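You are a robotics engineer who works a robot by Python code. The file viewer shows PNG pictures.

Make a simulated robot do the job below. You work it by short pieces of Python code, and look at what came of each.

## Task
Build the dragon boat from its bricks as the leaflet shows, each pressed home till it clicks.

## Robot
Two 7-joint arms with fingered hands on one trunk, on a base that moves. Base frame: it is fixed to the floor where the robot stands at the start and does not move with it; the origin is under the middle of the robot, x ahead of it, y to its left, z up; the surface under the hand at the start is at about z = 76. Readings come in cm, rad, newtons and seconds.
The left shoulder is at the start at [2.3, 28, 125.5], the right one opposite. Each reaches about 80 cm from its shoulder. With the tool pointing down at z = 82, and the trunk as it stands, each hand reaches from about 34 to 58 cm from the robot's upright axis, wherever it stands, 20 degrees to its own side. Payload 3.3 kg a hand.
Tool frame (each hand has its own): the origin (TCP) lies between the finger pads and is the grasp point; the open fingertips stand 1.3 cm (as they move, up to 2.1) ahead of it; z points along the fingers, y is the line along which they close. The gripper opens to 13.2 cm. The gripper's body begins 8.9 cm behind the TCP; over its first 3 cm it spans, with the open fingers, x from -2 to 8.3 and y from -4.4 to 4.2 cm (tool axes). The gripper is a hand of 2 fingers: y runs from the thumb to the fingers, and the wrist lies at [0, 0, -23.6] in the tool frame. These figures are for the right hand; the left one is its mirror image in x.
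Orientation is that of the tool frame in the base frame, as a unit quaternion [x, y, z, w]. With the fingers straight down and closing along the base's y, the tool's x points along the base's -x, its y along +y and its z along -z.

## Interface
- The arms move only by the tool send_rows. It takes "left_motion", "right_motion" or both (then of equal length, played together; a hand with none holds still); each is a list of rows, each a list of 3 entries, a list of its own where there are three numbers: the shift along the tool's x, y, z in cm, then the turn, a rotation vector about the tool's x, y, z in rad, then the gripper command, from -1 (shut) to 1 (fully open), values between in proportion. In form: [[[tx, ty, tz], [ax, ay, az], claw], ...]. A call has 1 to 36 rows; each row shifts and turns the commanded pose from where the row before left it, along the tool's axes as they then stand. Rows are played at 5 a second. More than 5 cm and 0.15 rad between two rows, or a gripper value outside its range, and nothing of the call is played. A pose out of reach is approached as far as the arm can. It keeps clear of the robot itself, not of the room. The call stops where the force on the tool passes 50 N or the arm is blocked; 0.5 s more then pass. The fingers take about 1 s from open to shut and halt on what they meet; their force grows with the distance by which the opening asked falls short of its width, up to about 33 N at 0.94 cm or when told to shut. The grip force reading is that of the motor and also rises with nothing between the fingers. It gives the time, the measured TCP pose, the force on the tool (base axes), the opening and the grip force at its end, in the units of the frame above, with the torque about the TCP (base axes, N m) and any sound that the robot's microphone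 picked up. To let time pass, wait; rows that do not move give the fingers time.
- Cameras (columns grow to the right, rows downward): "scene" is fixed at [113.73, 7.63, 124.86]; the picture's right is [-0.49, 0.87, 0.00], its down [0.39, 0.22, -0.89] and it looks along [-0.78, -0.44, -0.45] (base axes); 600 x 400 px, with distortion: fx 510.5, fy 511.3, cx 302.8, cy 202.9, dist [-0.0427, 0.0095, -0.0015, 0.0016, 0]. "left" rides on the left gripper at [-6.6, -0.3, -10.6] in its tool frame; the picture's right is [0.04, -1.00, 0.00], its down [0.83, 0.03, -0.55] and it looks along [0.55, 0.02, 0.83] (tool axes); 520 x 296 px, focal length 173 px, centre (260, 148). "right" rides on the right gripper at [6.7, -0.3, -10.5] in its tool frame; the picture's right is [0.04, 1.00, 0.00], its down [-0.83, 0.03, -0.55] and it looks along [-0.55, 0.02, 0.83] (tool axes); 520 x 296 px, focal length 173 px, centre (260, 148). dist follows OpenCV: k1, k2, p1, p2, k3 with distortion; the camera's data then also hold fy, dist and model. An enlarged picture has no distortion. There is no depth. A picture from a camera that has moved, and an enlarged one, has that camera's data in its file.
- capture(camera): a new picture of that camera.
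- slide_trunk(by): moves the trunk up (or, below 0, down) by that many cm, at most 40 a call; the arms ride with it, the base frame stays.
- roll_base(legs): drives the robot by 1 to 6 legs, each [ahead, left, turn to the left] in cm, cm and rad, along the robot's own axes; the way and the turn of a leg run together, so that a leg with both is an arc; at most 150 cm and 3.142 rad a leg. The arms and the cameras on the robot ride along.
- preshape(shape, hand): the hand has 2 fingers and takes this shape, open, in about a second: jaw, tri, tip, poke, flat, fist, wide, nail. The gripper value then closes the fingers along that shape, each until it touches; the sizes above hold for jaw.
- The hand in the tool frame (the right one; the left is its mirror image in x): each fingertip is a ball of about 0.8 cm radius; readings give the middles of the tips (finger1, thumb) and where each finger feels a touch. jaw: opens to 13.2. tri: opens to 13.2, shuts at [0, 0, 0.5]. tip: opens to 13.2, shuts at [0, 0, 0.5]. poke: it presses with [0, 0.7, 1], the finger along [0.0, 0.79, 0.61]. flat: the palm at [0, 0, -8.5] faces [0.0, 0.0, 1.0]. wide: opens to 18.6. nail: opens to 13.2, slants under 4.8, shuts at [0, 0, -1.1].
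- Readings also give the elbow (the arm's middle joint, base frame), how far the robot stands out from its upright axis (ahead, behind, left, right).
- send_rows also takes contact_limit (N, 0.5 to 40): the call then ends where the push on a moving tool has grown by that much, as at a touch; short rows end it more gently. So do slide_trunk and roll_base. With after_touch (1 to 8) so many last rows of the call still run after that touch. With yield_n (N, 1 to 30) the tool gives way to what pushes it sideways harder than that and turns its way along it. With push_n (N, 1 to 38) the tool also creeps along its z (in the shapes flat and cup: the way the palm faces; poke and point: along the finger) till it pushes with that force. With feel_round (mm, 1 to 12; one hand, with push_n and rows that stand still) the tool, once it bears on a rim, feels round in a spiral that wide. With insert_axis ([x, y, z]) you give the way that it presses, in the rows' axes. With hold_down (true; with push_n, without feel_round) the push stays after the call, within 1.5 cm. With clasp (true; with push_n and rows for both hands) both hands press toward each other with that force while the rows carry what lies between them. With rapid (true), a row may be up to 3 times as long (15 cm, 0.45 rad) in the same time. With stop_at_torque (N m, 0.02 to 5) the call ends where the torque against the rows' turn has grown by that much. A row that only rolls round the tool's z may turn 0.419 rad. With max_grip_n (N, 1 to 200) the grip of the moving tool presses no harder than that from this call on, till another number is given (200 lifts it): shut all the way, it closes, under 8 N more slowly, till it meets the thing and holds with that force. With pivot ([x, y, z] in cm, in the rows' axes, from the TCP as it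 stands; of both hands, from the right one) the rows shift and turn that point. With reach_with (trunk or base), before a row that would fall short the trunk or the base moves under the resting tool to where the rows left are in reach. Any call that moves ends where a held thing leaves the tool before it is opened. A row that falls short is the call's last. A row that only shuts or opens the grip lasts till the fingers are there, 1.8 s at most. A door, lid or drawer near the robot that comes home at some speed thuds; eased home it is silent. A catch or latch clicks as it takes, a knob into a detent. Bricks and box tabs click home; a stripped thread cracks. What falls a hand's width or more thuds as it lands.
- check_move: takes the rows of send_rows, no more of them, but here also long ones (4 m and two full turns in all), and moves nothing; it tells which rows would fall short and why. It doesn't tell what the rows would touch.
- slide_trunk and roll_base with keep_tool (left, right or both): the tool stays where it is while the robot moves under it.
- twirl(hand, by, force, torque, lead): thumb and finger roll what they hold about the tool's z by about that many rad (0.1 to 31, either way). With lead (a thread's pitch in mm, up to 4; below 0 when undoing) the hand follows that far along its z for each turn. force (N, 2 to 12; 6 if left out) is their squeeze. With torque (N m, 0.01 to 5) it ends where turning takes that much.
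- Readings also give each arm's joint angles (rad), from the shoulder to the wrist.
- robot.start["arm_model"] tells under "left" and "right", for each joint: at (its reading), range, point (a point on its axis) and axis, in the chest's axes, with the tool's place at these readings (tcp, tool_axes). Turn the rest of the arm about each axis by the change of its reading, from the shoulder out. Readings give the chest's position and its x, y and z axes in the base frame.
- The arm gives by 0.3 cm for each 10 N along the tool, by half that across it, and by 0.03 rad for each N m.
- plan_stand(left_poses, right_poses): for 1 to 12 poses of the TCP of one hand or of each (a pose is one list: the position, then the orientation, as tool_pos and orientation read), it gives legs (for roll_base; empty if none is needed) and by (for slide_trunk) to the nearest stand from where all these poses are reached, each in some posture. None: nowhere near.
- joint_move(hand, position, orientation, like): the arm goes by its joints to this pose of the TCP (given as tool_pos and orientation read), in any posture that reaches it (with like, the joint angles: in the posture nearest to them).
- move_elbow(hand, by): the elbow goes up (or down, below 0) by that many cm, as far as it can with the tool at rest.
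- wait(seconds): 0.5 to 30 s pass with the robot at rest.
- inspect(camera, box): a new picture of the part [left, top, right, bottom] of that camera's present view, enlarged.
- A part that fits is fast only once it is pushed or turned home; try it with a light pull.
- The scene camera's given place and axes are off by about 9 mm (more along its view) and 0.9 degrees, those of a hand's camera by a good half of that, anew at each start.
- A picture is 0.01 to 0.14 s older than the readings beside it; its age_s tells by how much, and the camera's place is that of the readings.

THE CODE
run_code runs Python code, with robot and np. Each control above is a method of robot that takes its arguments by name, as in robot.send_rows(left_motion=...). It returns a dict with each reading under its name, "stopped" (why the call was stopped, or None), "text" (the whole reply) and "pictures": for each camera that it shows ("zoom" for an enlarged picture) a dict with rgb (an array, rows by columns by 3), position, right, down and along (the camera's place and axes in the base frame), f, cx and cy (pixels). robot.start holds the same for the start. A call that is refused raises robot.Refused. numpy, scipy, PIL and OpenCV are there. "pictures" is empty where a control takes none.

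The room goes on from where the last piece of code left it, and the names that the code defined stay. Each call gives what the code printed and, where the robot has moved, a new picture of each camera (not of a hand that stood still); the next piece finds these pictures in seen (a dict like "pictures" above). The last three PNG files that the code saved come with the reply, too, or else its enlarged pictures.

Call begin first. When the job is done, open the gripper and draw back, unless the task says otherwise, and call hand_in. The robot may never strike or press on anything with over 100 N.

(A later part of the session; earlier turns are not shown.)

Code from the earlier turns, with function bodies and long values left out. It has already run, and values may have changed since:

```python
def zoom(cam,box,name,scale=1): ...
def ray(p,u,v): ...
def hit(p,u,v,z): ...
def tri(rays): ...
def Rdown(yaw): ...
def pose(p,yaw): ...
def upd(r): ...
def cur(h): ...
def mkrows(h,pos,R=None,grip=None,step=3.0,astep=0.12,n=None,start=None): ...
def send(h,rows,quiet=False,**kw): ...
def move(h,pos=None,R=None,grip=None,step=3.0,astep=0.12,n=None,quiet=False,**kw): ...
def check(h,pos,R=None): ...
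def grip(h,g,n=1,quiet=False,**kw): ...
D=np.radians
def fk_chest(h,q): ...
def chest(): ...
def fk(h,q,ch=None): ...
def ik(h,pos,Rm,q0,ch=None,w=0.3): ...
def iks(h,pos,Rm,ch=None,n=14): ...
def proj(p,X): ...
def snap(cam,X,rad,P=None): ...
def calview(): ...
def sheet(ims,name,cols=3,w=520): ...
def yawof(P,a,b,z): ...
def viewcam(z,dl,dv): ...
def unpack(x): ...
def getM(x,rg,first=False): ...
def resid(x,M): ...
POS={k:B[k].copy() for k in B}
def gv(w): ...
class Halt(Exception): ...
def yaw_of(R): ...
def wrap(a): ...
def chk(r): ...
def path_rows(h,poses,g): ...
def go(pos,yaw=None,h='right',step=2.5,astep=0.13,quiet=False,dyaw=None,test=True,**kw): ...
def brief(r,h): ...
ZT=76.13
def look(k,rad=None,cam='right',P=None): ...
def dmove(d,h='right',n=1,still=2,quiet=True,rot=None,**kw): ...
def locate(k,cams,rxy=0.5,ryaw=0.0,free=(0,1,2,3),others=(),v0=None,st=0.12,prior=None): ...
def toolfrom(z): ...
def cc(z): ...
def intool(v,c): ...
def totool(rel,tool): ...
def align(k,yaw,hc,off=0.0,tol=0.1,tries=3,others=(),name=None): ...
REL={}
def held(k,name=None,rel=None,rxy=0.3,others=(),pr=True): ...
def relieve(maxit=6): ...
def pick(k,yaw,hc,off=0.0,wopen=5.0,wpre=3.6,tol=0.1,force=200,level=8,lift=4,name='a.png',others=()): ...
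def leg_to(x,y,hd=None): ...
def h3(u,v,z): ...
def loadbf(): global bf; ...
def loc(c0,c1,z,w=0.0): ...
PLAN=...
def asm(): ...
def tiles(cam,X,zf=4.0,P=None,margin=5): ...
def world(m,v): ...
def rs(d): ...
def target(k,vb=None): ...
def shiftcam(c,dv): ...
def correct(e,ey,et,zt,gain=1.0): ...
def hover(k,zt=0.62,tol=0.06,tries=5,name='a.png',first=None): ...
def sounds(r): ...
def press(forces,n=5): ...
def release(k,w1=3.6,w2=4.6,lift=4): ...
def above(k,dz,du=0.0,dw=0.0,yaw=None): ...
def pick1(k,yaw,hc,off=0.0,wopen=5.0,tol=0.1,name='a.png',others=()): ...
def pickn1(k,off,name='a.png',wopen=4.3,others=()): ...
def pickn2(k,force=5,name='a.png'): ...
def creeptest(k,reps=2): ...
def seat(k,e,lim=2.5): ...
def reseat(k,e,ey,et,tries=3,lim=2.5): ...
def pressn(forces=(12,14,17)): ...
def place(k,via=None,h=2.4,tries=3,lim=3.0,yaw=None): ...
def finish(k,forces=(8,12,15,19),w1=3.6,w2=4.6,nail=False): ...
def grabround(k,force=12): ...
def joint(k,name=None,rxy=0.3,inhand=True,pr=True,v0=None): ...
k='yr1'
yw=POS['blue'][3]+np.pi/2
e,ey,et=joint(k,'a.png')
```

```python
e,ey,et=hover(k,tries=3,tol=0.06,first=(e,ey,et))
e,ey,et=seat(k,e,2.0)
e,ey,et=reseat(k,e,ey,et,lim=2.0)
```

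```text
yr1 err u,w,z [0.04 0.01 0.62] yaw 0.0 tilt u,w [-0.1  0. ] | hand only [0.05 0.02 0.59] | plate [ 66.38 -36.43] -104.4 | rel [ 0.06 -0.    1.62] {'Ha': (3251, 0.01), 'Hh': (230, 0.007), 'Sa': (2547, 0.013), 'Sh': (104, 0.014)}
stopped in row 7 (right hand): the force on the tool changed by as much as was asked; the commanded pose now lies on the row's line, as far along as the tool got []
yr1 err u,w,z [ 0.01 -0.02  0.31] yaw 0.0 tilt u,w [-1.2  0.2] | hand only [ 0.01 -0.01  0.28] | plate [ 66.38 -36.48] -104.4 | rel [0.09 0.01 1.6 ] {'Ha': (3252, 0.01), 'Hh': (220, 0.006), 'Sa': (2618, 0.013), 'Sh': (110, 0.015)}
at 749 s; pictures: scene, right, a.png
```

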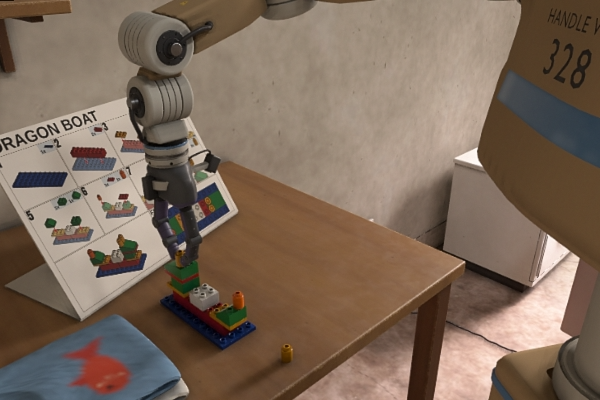

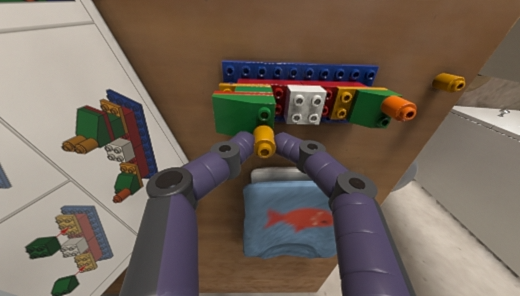

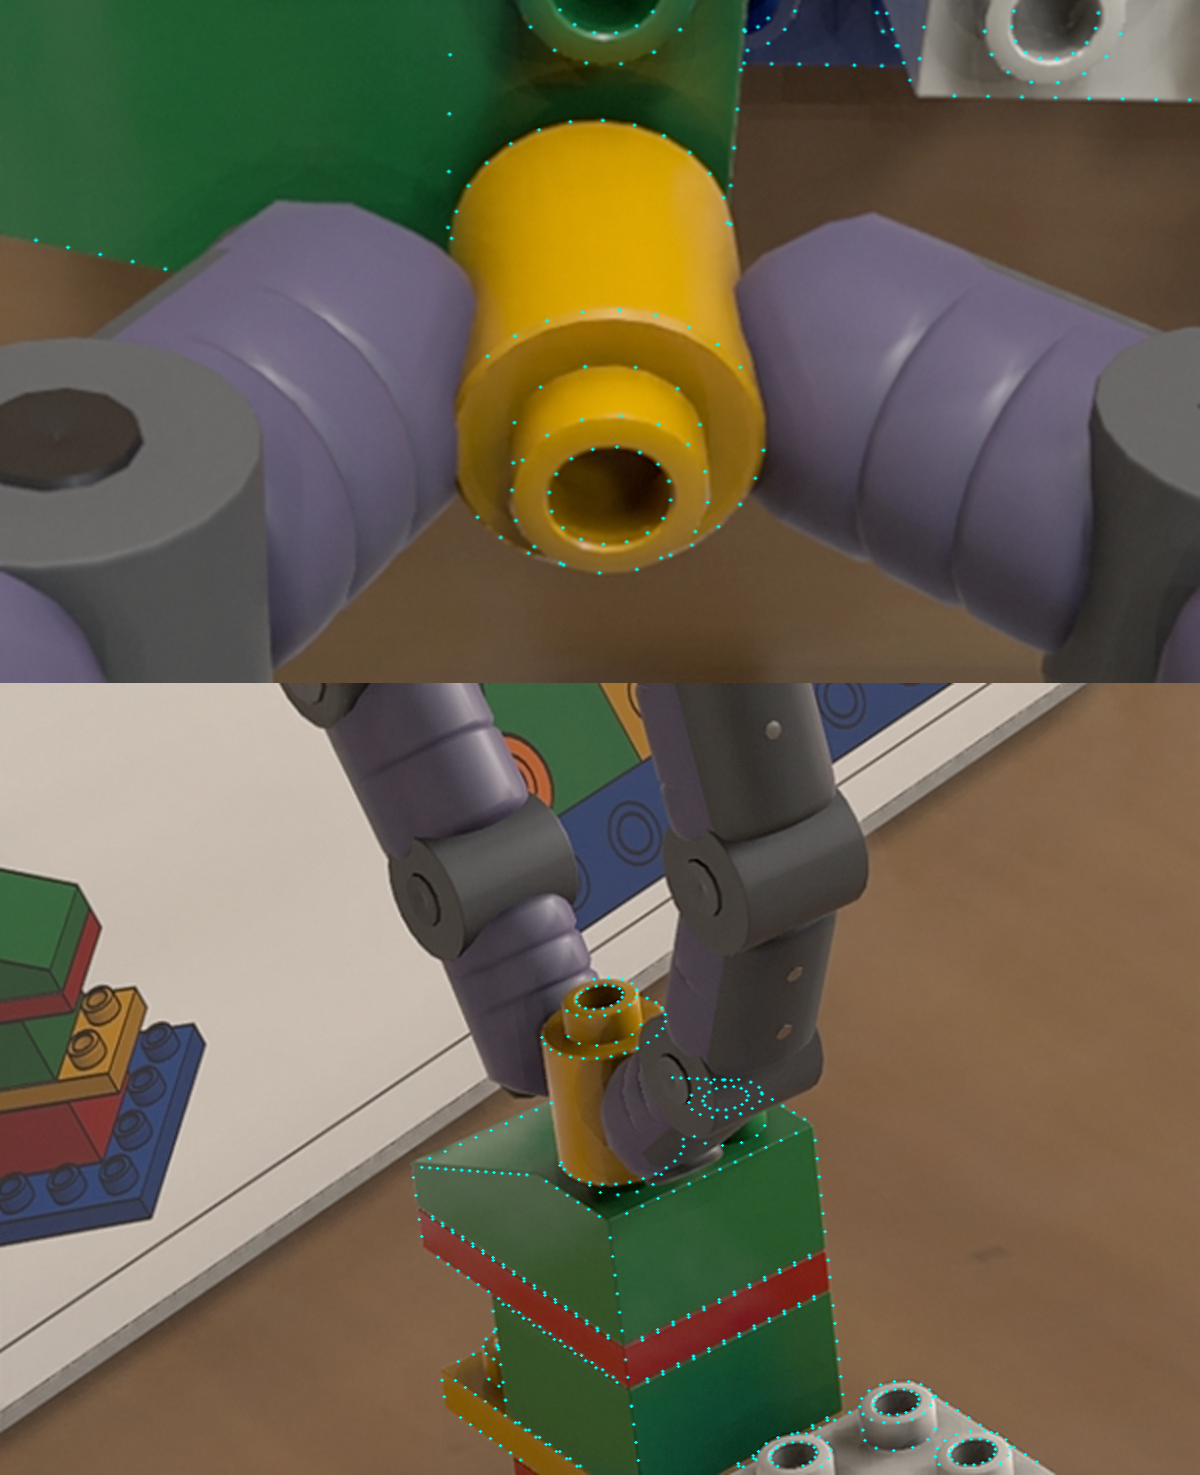

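```python
finish(k,(3,4.5,6,7.5),2.0,3.2)
```

```text
r t 750.5 [ 66.32 -40.59  85.67] yaw -14.48 tilt [ 0.8 -0.4] F [-1.0, -0.9, 2.7] w 0.98 gf 12.1  {'right_mean force': [-0.11, 0.31, 2.17], 'right_touch': [[0.01, 0.74, 0.52], [0.01, -0.71, 0.53]]}
r t 751.7 [ 66.34 -40.48  85.65] yaw -14.48 tilt [ 0.8 -0.4] F [-0.1, -0.1, 3.8] w 0.98 gf 11.8  {'right_mean force': [-0.46, 0.39, 3.22], 'right_touch': [[-0.02, 0.72, 0.52], [0.05, -0.75, 0.43]]}
r t 753.1 [ 66.28 -40.55  85.38] yaw -14.48 tilt [ 0.6 -0.7] F [-1.3, -0.1, 5.2] w 0.96 gf 12.5  {'right_mean force': [-0.41, 0.16, 3.51], 'right_touch': [[0.02, 0.78, 0.35], [-0.01, -0.61, 0.47]], 'heard': 'click'}
SOUND ['heard: click']
yr1 err u,w,z [ 0.01 -0.01  0.01] yaw 0.0 tilt u,w [0.2 0.1] | hand only [ 0.   -0.01  0.  ] | plate [ 66.38 -36.49] -104.4 | rel [0.06 0.02 1.56] {'Ha': (3180, 0.01), 'Hh': (229, 0.007), 'Sa': (2643, 0.012), 'Sh': (104, 0.01)}
  relieved, Fz 1.26
r t 758.9 [ 66.12 -40.54  89.52] yaw -14.37 tilt [ 0.8 -0.4] F [-0.4, -0.9, 0.5] w 3.23 gf 0.0  {'right_mean force': [-0.34, 0.26, -0.09]}
yr1 err u,w,z [ 0.01 -0.01  0.01] yaw 0.0 tilt u,w [ 0.5 -0. ] | hand only [-0.01  0.   -0.13] | plate [ 66.37 -36.49] -104.4 | rel  {'Ha': (2528, 0.012), 'Hh': (212, 0.009), 'Sa': (2708, 0.012), 'Sh': (136, 0.009)}
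at 759 s; pictures: scene, right, b.png
```

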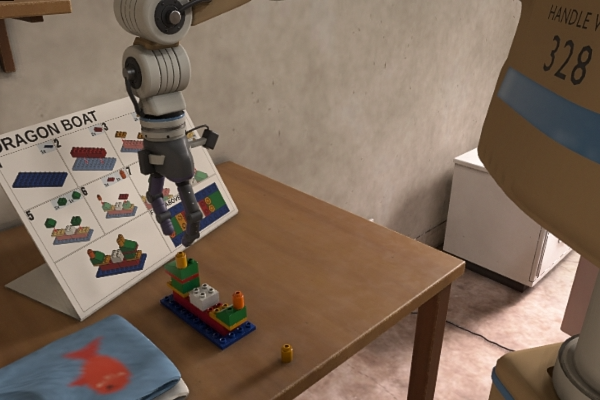

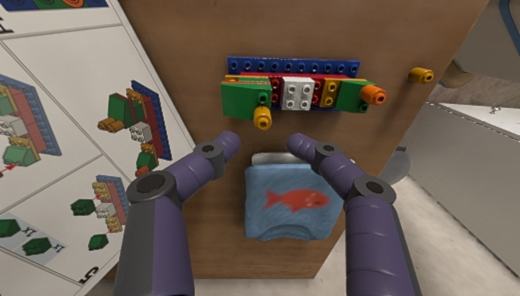

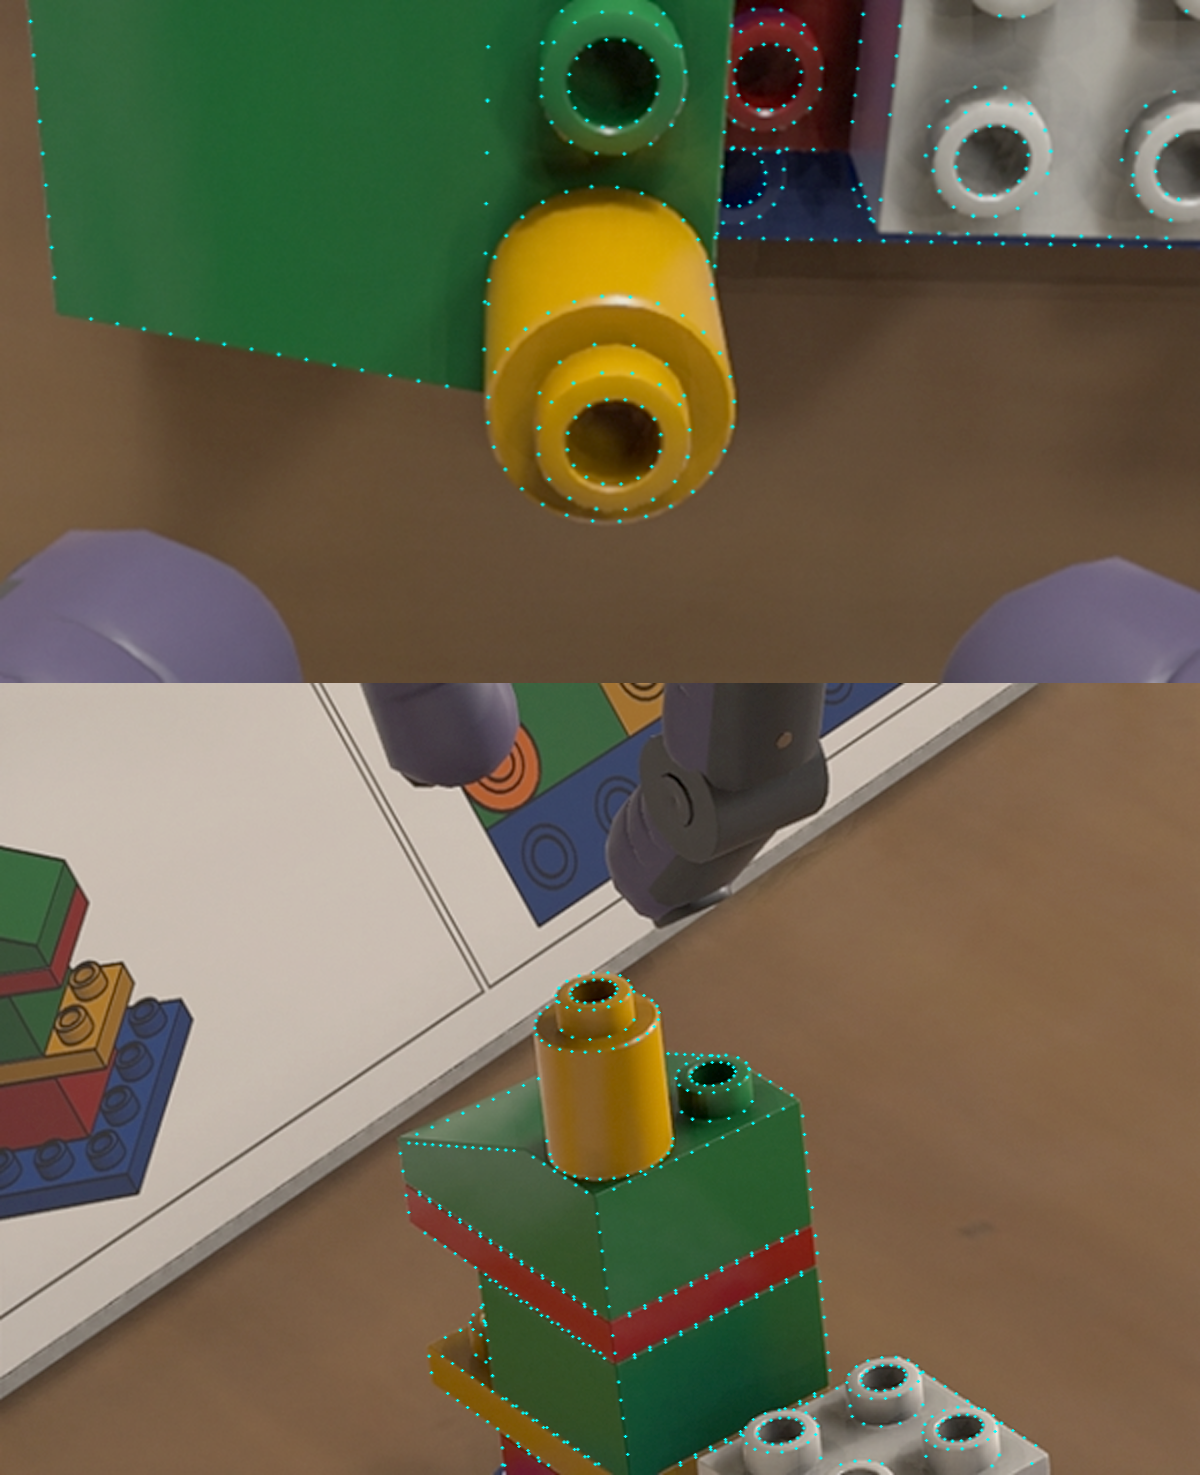

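```python
k='yr2'
grip('right',gv(3.4),max_grip_n=200,quiet=True)
go([66.2,-38,92],D(-14),quiet=True)
go([68.5,-20.7,90],D(-90),quiet=True)
v,c=pick1(k,D(-90),1.2,wopen=3.4,tol=0.07)
dmove([0,0,0],quiet=False)
```

```text
yr2 [ 68.63 -20.64  76.12] [0. 0. 0.] {'n': 77, 'med': 0.0064}
   err [-0.02  0.28 -0.51] [-0.1  0.1  0.1]
yr2 [ 68.48 -20.54  76.17] [0. 0. 0.] {'n': 78, 'med': 0.0073}
   err [0.05 0.03 0.01] [ 0.1 -0.4 -0.4]
yr2 [ 68.48 -20.54  76.16] [0. 0. 0.] {'n': 77, 'med': 0.0072}
   err [ 0.05  0.03 -2.39] [ 0.1 -0.4 -0.4]
yr2 [ 68.5  -20.66  76.21] [0. 0. 0.] {'n': 80, 'med': 0.0074}
   err [-0.03  0.02  0.03] [-0.1 -0.1  0.1]
r t 768.6 [ 68.69 -20.65  77.79] yaw -90.24 tilt [0.1 0.2] F [-0.8, 0.6, 0.0] w 3.39 gf 0.0  {'right_mean force': [-0.1, 0.13, -0.01]}
at 769 s; pictures: scene, right, a.png
```

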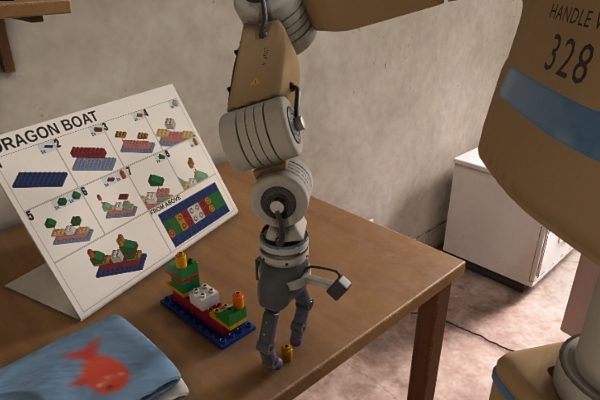

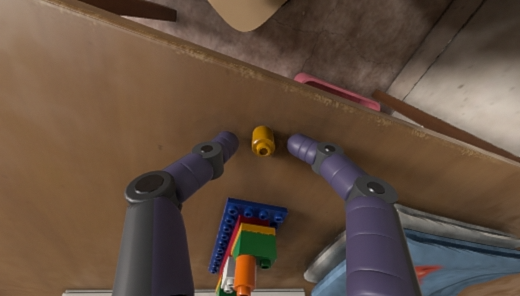

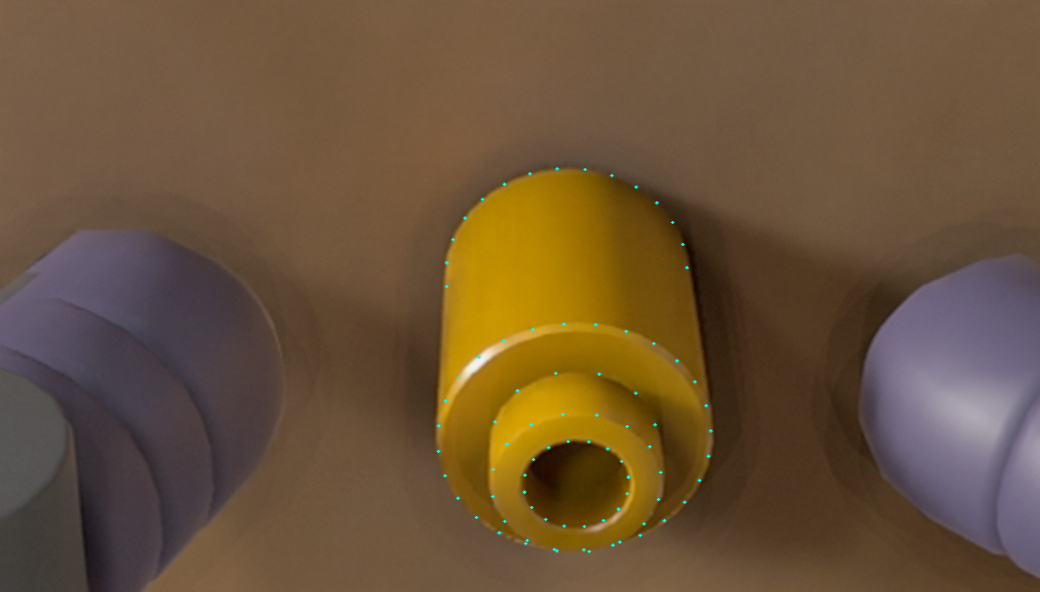

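```python
grabround(k)
r=chk(dmove([0,0,4],n=5,quiet=False))
held(k,'a.png')
```

```text
r t 772.2 [ 68.69 -20.65  77.79] yaw -90.16 tilt [0.1 0.1] F [-0.5, 0.4, -0.4] w 1.12 gf 4.3  {'right_mean force': [0.2, 0.04, -0.13], 'right_touch': [[0.15, 0.79, 0.47], [0.05, -0.77, 0.56]]}
  tips [[0.0, 1.34, 0.42], [-0.01, -1.35, 0.54]]
yr2 held [ 68.55 -20.64  76.23] [-0.  -0.1 -0.1] in tool [0.04 0.01 1.66] [90.1  0.2 -0.2] {'n': 77, 'med': 0.0069}
r t 772.9 [ 68.69 -20.65  77.79] yaw -90.16 tilt [0.1 0.1] F [-0.5, 0.0, 0.1] w 1.01 gf 12.0  {'right_mean force': [-0.14, -0.17, 0.27], 'right_touch': [[0.05, 0.83, 0.45], [0.06, -0.66, 0.45]]}
  tips [[0.03, 1.34, 0.43], [-0.03, -1.38, 0.5]]
yr2 held [ 68.56 -20.64  76.24] [-0.  -0.1  0.2] in tool [0.05 0.03 1.65] [90.1 -0.1 -0.2] {'n': 76, 'med': 0.0068}
yr2 held [ 68.74 -20.8   76.67] [ 0.1 -0.1  0.3] in tool [0.05 0.03 1.65] [90.1 -0.2 -0.2] {'n': 76, 'med': 0.0064}
r t 776.6 [ 68.5  -20.7   78.45] yaw -90.16 tilt [-0.1  0.1] F [0.1, 0.3, 0.0] w 1.01 gf 12.0  {'right_touch': [[-0.06, 0.79, 0.47], [0.09, -0.76, 0.45]]}
yr2 held [ 68.66 -20.66  76.8 ] [ 0.  -0.1  0.3] in tool [0.05 0.03 1.65] [90.1 -0.2 -0.2] {'n': 75, 'med': 0.0065}
r t 779.3 [ 68.68 -20.58  78.25] yaw -90.16 tilt [0.1 0.1] F [0.6, 0.0, -1.4] w 1.01 gf 12.3  {'right_touch': [[-0.06, 0.85, 0.54], [0.13, -0.74, 0.47]]}
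yr2 held [ 68.71 -20.46  76.75] [ 0.1 -0.1  0.2] in tool [0.05 0.03 1.66] [90.1 -0.2 -0.1] {'n': 75, 'med': 0.0061}
r t 781.0 [ 68.61 -20.77  82.3 ] yaw -90.16 tilt [0.2 0.1] F [0.6, 0.3, -0.1] w 0.89 gf 5.1  {'right_mean force': [-0.08, -0.02, 0.21], 'right_touch': [[0.02, 0.75, 0.56], [0.11, -0.67, 0.46]]}
yr2 held [ 68.68 -20.6   80.58] [ 0.1 -0.   1. ] in tool [0.05 0.01 1.72] [90.1 -1.  -0.1] {'n': 77, 'med': 0.0073}
at 781 s; pictures: scene, right, a.png
```

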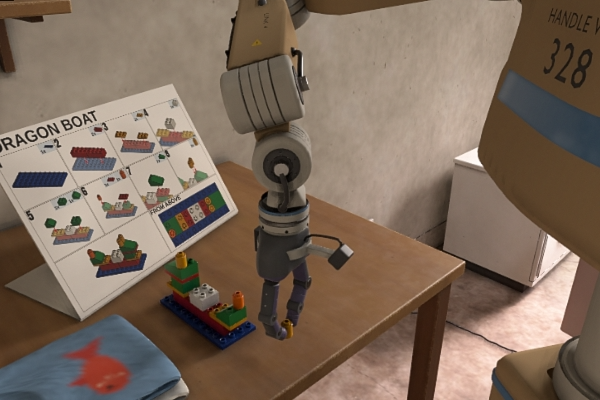

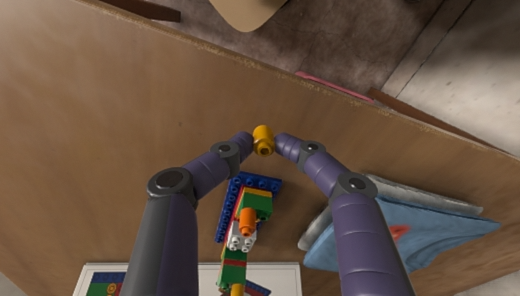

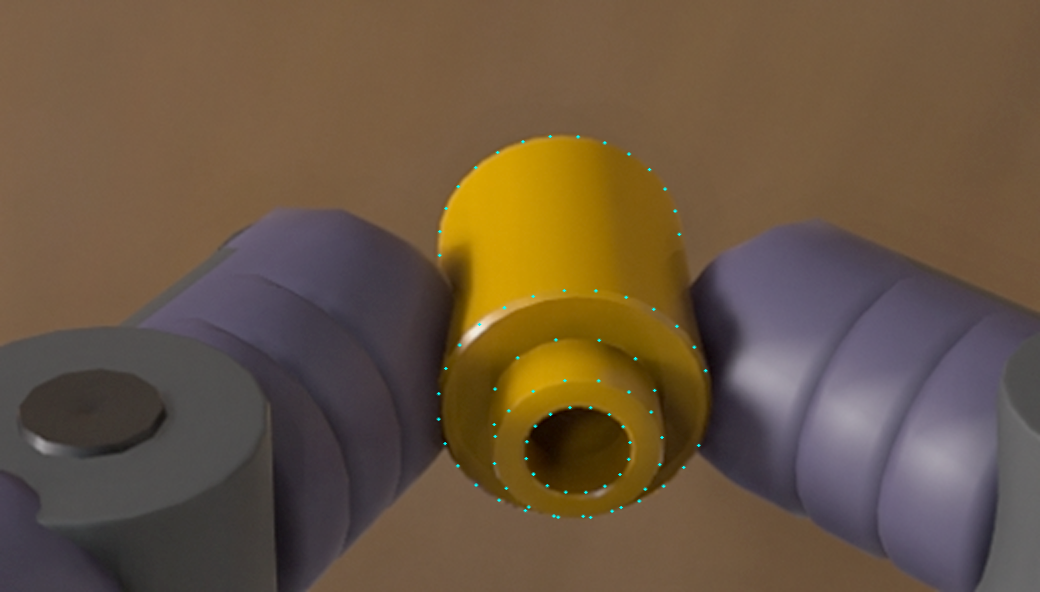

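```python
for i in range(2):
    r=chk(dmove([0,0,0],still=5,quiet=False)); held(k)
```

```text
r t 782.3 [ 68.62 -20.77  82.29] yaw -90.00 tilt [0.1 0.1] F [0.3, -0.6, 0.3] w 0.88 gf 5.6  {'right_mean force': [0.19, -0.18, 0.04], 'right_touch': [[0.09, 0.82, 0.56], [0.13, -0.68, 0.53]]}
yr2 held [ 68.68 -20.59  80.58] [0.1 0.1 1.9] in tool [0.05 0.   1.71] [90.1 -2.   0. ] {'n': 77, 'med': 0.007}
r t 783.6 [ 68.62 -20.77  82.29] yaw -90.00 tilt [0.1 0.1] F [0.3, 0.4, 0.0] w 0.88 gf 5.0  {'right_mean force': [-0.29, 0.04, -0.11], 'right_touch': [[0.09, 0.86, 0.69], [0.14, -0.72, 0.49]]}
yr2 held [ 68.68 -20.59  80.58] [0.1 0.1 1.9] in tool [0.05 0.01 1.71] [90.1 -1.9  0. ] {'n': 77, 'med': 0.0074}
at 784 s; pictures: scene, 1754_zoom.png, 1757_zoom.png
```

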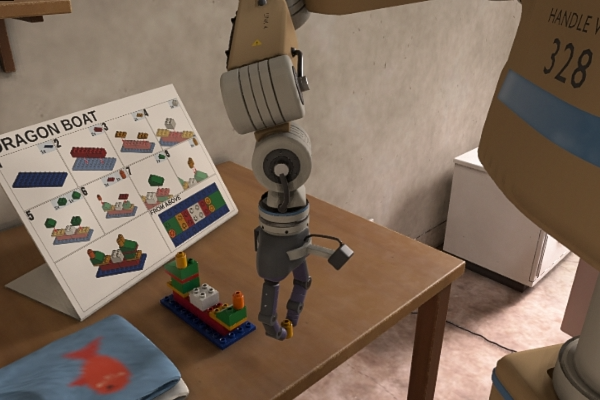

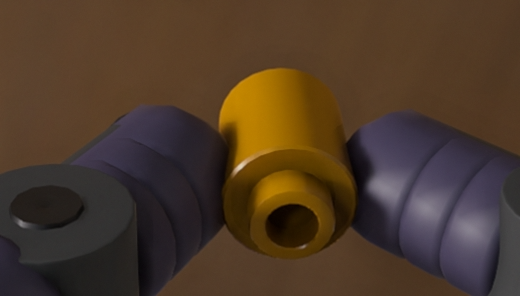

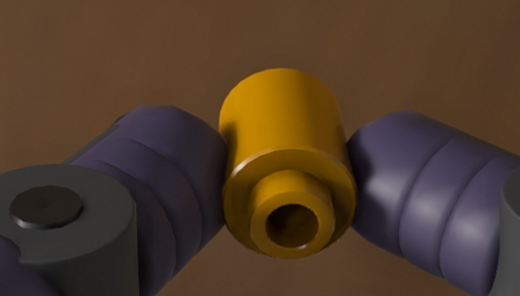

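```python
go([60,-22,81],D(-60),step=1.5,astep=0.1,quiet=True)
go([53,-31,79.3],D(-14.4),step=1.5,astep=0.1,quiet=True)
v,c=held(k)
r=chk(dmove([0,0,-(v[2]-ZT-0.4)],n=4))
v,c=held(k)
r=dmove([0,0,-0.8],n=10,still=0,contact_limit=1.5,quiet=False);print(r['stopped'])
v,c=held(k,'a.png')
```

```text
yr2 held [ 53.22 -31.1   77.76] [75.7 -0.6 -0.1] in tool [0.06 0.   1.69] [90.1 -0.6 -0.1] {'n': 75, 'med': 0.0064}
yr2 held [ 53.21 -31.1   76.67] [75.7 -0.6 -0.3] in tool [0.09 0.   1.63] [90.1 -0.6 -0.4] {'n': 73, 'med': 0.0044}
r t 791.9 [ 53.33 -31.11  77.9 ] yaw -14.59 tilt [0. 0.] F [0.2, -0.9, 2.3] w 0.96 gf 7.0 STOP stopped in row 8 (right hand): the force on the tool changed by as much as was asked; the commanded pose now lies on the row's line, as far along as the tool got {'right_touch': [[0.16, 0.77, 0.53], [0.08, -0.8, 0.51]], 'stopped in row 8 (right hand)': "the force on the tool changed by as much as was asked; the commanded pose now lies on the row's line, as far along as the tool got"}
stopped in row 8 (right hand): the force on the tool changed by as much as was asked; the commanded pose now lies on the row's line, as far along as the tool got
yr2 held [ 53.29 -31.11  76.32] [75.7 -0.  -0.3] in tool [0.09 0.   1.61] [90.1  0.  -0.2] {'n': 74, 'med': 0.0042}
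at 792 s; pictures: scene, right, a.png
```

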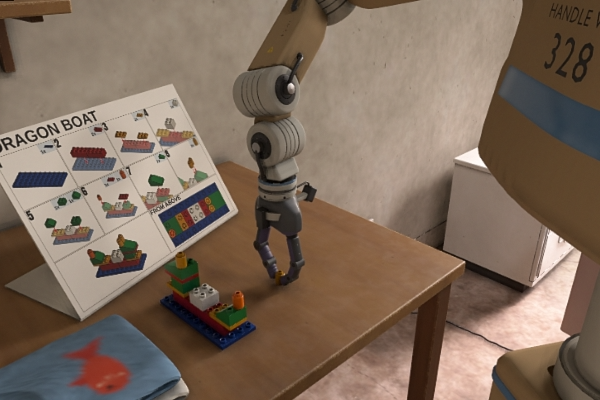

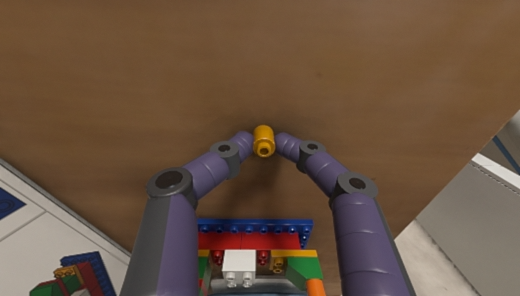

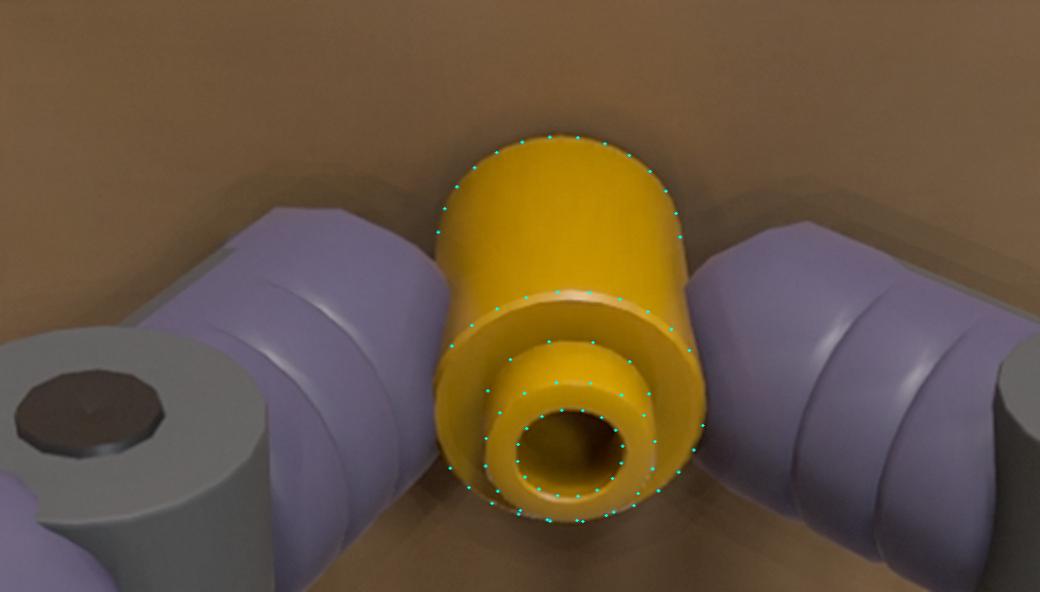

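```python
relieve()
grip('right',gv(2.0),quiet=True);grip('right',gv(3.4),max_grip_n=200,quiet=True)
POS[k][2]=ZT;POS[k][3:]=0
v,c=align(k,D(-14.4),1.2,tol=0.07,tries=3,name='a.png');REL[k]=intool(v,c)
grabround(k)
r=chk(dmove([0,0,3],n=10,quiet=False))
held(k,'a.png')
```

```text
relieved, Fz 1.08
yr2 [ 53.3  -31.11  76.28] [0. 0. 0.] {'n': 81, 'med': 0.0057}
   err [-0.09  0.02  0.09] [-0.   0.1  0. ]
yr2 [ 53.33 -31.11  76.16] [0. 0. 0.] {'n': 81, 'med': 0.0067}
   err [ 0.05 -0.04  0.01] [0.  0.2 0.1]
r t 798.6 [ 53.34 -31.07  77.84] yaw -14.59 tilt [0. 0.] F [0.0, -0.5, 0.2] w 1.03 gf 3.4  {'right_mean force': [-0.23, 0.09, -0.08], 'right_touch': [[-0.16, 0.88, 0.54], [-0.1, -0.74, 0.5]]}
  tips [[-0.08, 1.49, 0.42], [0.04, -1.31, 0.57]]
yr2 held [ 53.4  -31.    76.22] [-0.   0.8 -0.5] in tool [-0.1   0.1   1.62] [14.5  0.9 -0.1] {'n': 74, 'med': 0.0049}
r t 799.3 [ 53.34 -31.07  77.84] yaw -14.59 tilt [0. 0.] F [-0.1, 0.5, 0.3] w 1.03 gf 11.8  {'right_mean force': [-0.01, -0.04, -0.23], 'right_touch': [[-0.16, 0.87, 0.47], [-0.04, -0.66, 0.5]]}
  tips [[0.06, 1.42, 0.49], [0.04, -1.31, 0.57]]
yr2 held [ 53.4  -31.04  76.26] [-0.  -0.  -0.4] in tool [-0.1   0.08  1.58] [14.5 -0.  -0.2] {'n': 72, 'med': 0.0056}
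yr2 held [ 53.58 -31.    76.78] [-0.1  0.  -0.1] in tool [-0.11  0.08  1.6 ] [14.5 -0.1 -0. ] {'n': 72, 'med': 0.0052}
r t 803.1 [ 53.37 -31.07  78.39] yaw -14.59 tilt [0. 0.] F [-0.3, 0.1, -0.6] w 1.03 gf 11.4  {'right_touch': [[-0.12, 0.88, 0.49], [-0.15, -0.63, 0.54]]}
yr2 held [ 53.45 -31.05  76.85] [-0.1  0.  -0.1] in tool [-0.11  0.08  1.6 ] [14.5 -0.  -0. ] {'n': 72, 'med': 0.0065}
r t 805.9 [ 53.22 -31.04  78.42] yaw -14.59 tilt [0. 0.] F [-0.6, -0.4, -0.1] w 1.03 gf 11.8  {'right_touch': [[-0.09, 0.89, 0.52], [-0.05, -0.73, 0.54]]}
yr2 held [ 53.32 -30.99  76.76] [-0.  -0.1 -0.1] in tool [-0.11  0.08  1.6 ] [14.5 -0.  -0. ] {'n': 71, 'med': 0.0057}
r t 808.4 [ 53.35 -31.12  81.39] yaw -14.59 tilt [-0.  -0.1] F [-0.4, 0.1, -0.2] w 1.03 gf 12.4  {'right_mean force': [0.17, 0.05, 0.4], 'right_touch': [[-0.09, 0.94, 0.45], [-0.1, -0.68, 0.54]]}
yr2 held [ 53.52 -31.08  79.79] [0.  0.2 0.5] in tool [-0.16  0.09  1.7 ] [14.5 -0.   0.7] {'n': 71, 'med': 0.0071}
at 808 s; pictures: scene, right, a.png
```

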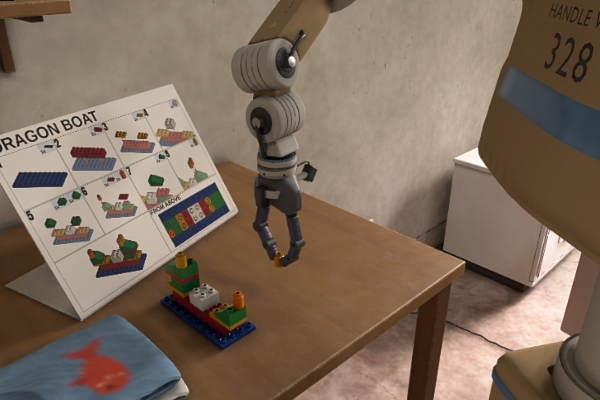

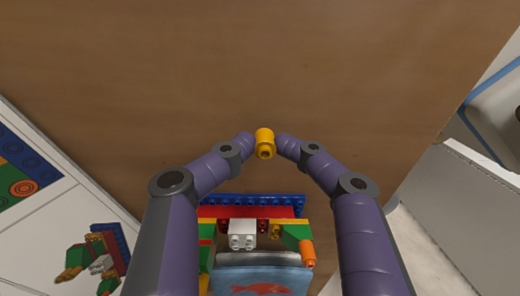

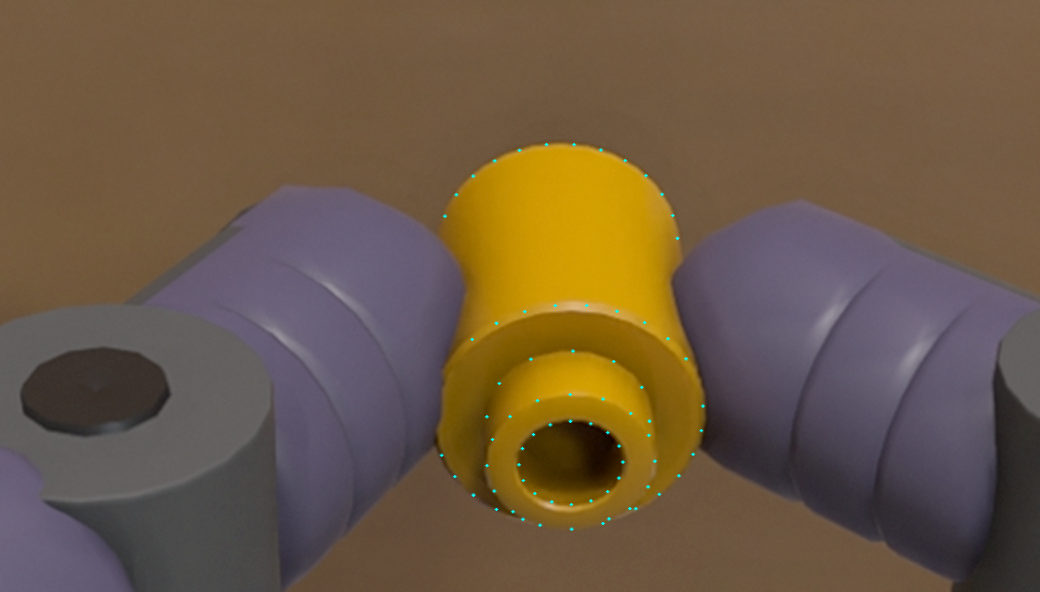

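```python
yw=POS['blue'][3]+np.pi/2
held(k)
go([55,-36,89.5],yw,quiet=True,step=1.5)
held(k)
go(above(k,3.2,dw=-0.8,yaw=yw),yw,step=1.5,quiet=True);r=chk(dmove([0,0,-1.0],n=6,quiet=False))
held(k)
e,ey,et=joint(k,'a.png')
```

```text
yr2 held [ 53.53 -31.08  79.78] [0.  0.2 0.6] in tool [-0.17  0.09  1.71] [14.5 -0.1  0.8] {'n': 71, 'med': 0.0065}
yr2 held [ 55.11 -35.76  87.83] [ 0.4 -0.1  0.2] in tool [-0.12  0.08  1.6 ] [14.5 -0.  -0.1] {'n': 71, 'med': 0.0048}
r t 814.0 [ 63.73 -40.14  87.85] yaw -14.59 tilt [-0.  -0.1] F [-1.2, 0.0, 1.3] w 1.02 gf 11.9  {'right_mean force': [0.03, 0.12, -0.21], 'right_touch': [[-0.14, 0.9, 0.56], [-0.13, -0.67, 0.55]]}
yr2 held [ 63.8  -40.18  86.27] [-0.1 -0.2 -0.2] in tool [-0.09  0.07  1.55] [14.5 -0.2 -0.1] {'n': 72, 'med': 0.0036}
yr2 err u,w,z [ 0.2  -0.89  2.26] yaw 0.0 tilt u,w [-0.2 -0.2] | hand only [ 0.19 -0.88  2.24] | plate [ 66.38 -36.5 ] -104.4 | rel [-0.12  0.07  1.62] {'Ha': (2071, 0.012), 'Hh': (167, 0.007), 'Sa': (2073, 0.013), 'Sh': (112, 0.012)}
at 814 s; pictures: scene, right, a.png
```

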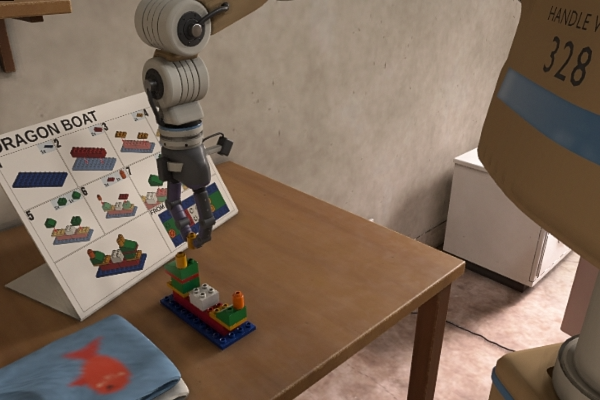

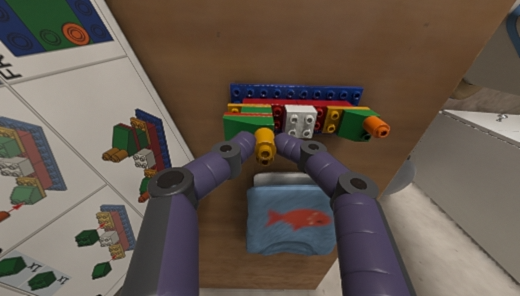

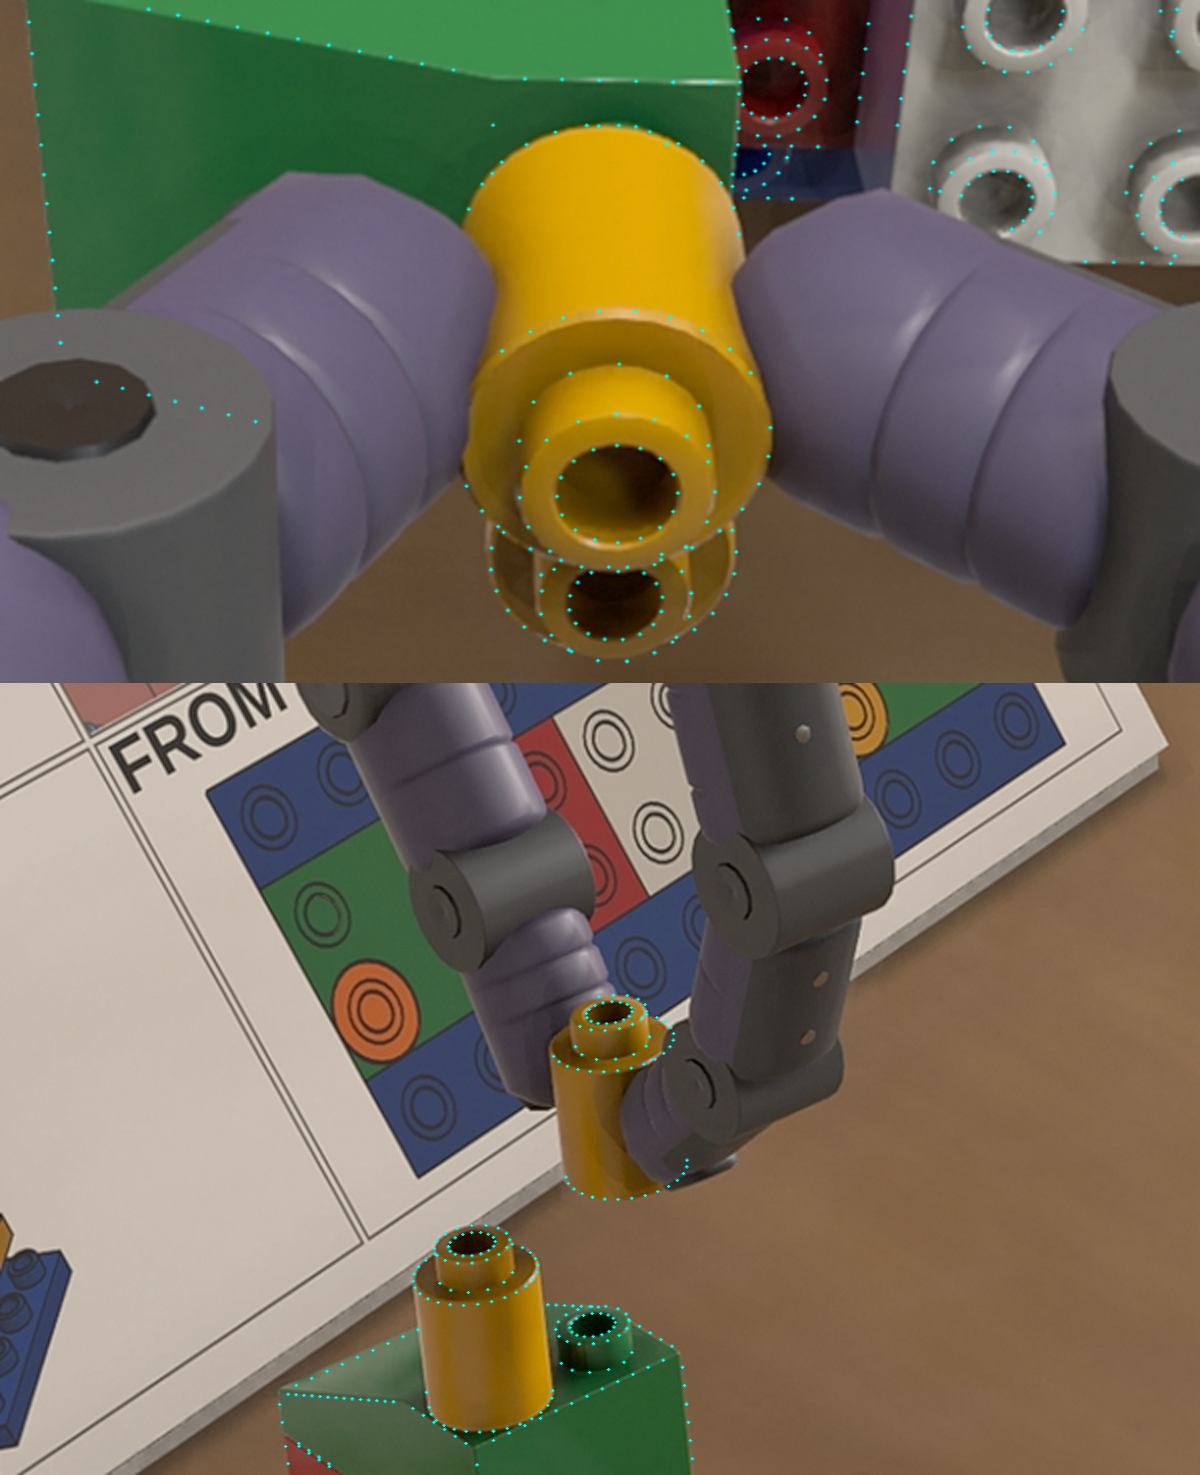

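```python
correct(e-np.array([0,-0.45,0]),ey,et,0.75)
e,ey,et=joint(k,'a.png',rxy=0)
correct(e-np.array([0,-0.12,0]),ey,et,0.66)
e,ey,et=joint(k,'a.png',rxy=0)
r=dmove([0,0,0],quiet=False)
```

```text
yr2 err u,w,z [-0.03 -0.48  0.63] yaw 0.0 tilt u,w [-0.2 -0.1] | hand only [-0.03 -0.48  0.63] | plate [ 66.38 -36.49] -104.4 | rel [-0.14  0.08  1.64] {'Ha': (3472, 0.012), 'Hh': (258, 0.007), 'Sa': (2416, 0.013), 'Sh': (120, 0.012)}
yr2 err u,w,z [-0.07 -0.06  0.77] yaw 0.0 tilt u,w [-0.3 -0.2] | hand only [-0.07 -0.07  0.79] | plate [ 66.37 -36.5 ] -104.4 | rel [-0.13  0.07  1.64] {'Ha': (3702, 0.012), 'Hh': (247, 0.007), 'Sa': (2458, 0.013), 'Sh': (111, 0.015)}
r t 817.7 [ 64.56 -40.17  86.35] yaw -14.59 tilt [-0.  -0.2] F [0.2, 0.8, -0.2] w 1.02 gf 11.8  {'right_mean force': [0.16, 0.09, -0.08], 'right_touch': [[-0.06, 0.87, 0.51], [-0.06, -0.68, 0.49]]}
at 818 s; pictures: scene, right, a.png
```

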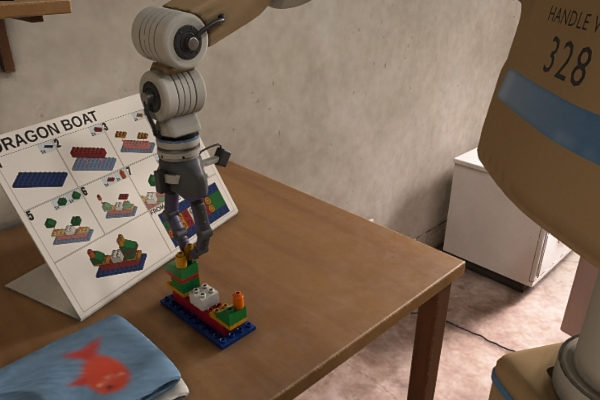

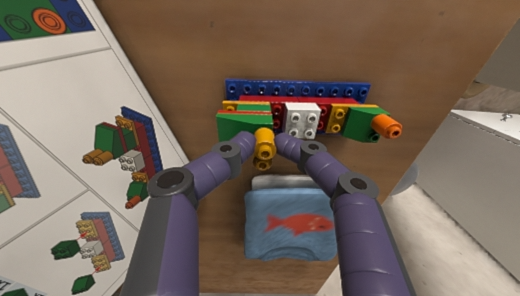

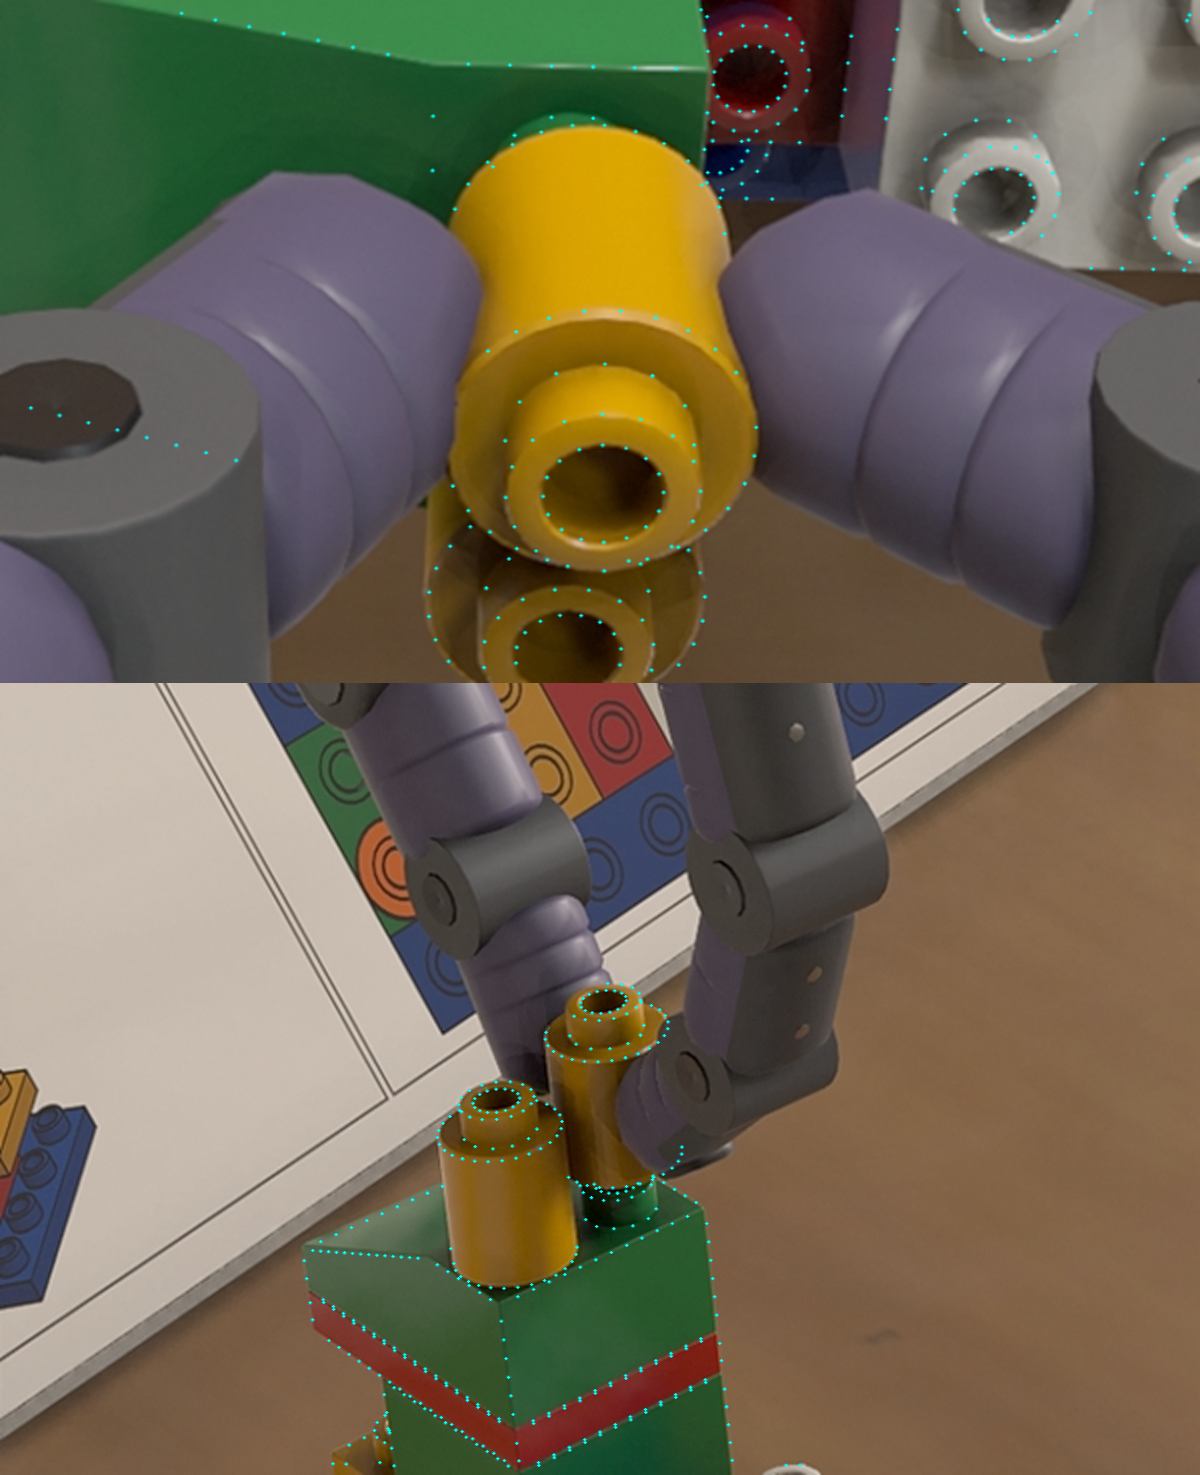

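```python
e,ey,et=seat(k,e,2.0)
e,ey,et=reseat(k,e,ey,et,lim=2.0)
```

```text
stopped in row 7 (right hand): the force on the tool changed by as much as was asked; the commanded pose now lies on the row's line, as far along as the tool got []
yr2 err u,w,z [ 0.01 -0.03  0.3 ] yaw 0.0 tilt u,w [ 0.4 -0.1] | hand only [ 0.01 -0.03  0.31] | plate [ 66.34 -36.45] -104.7 | rel [-0.14  0.08  1.62] {'Ha': (3226, 0.012), 'Hh': (253, 0.006), 'Sa': (2550, 0.013), 'Sh': (110, 0.012)}
at 820 s; pictures: scene, right, a.png
```

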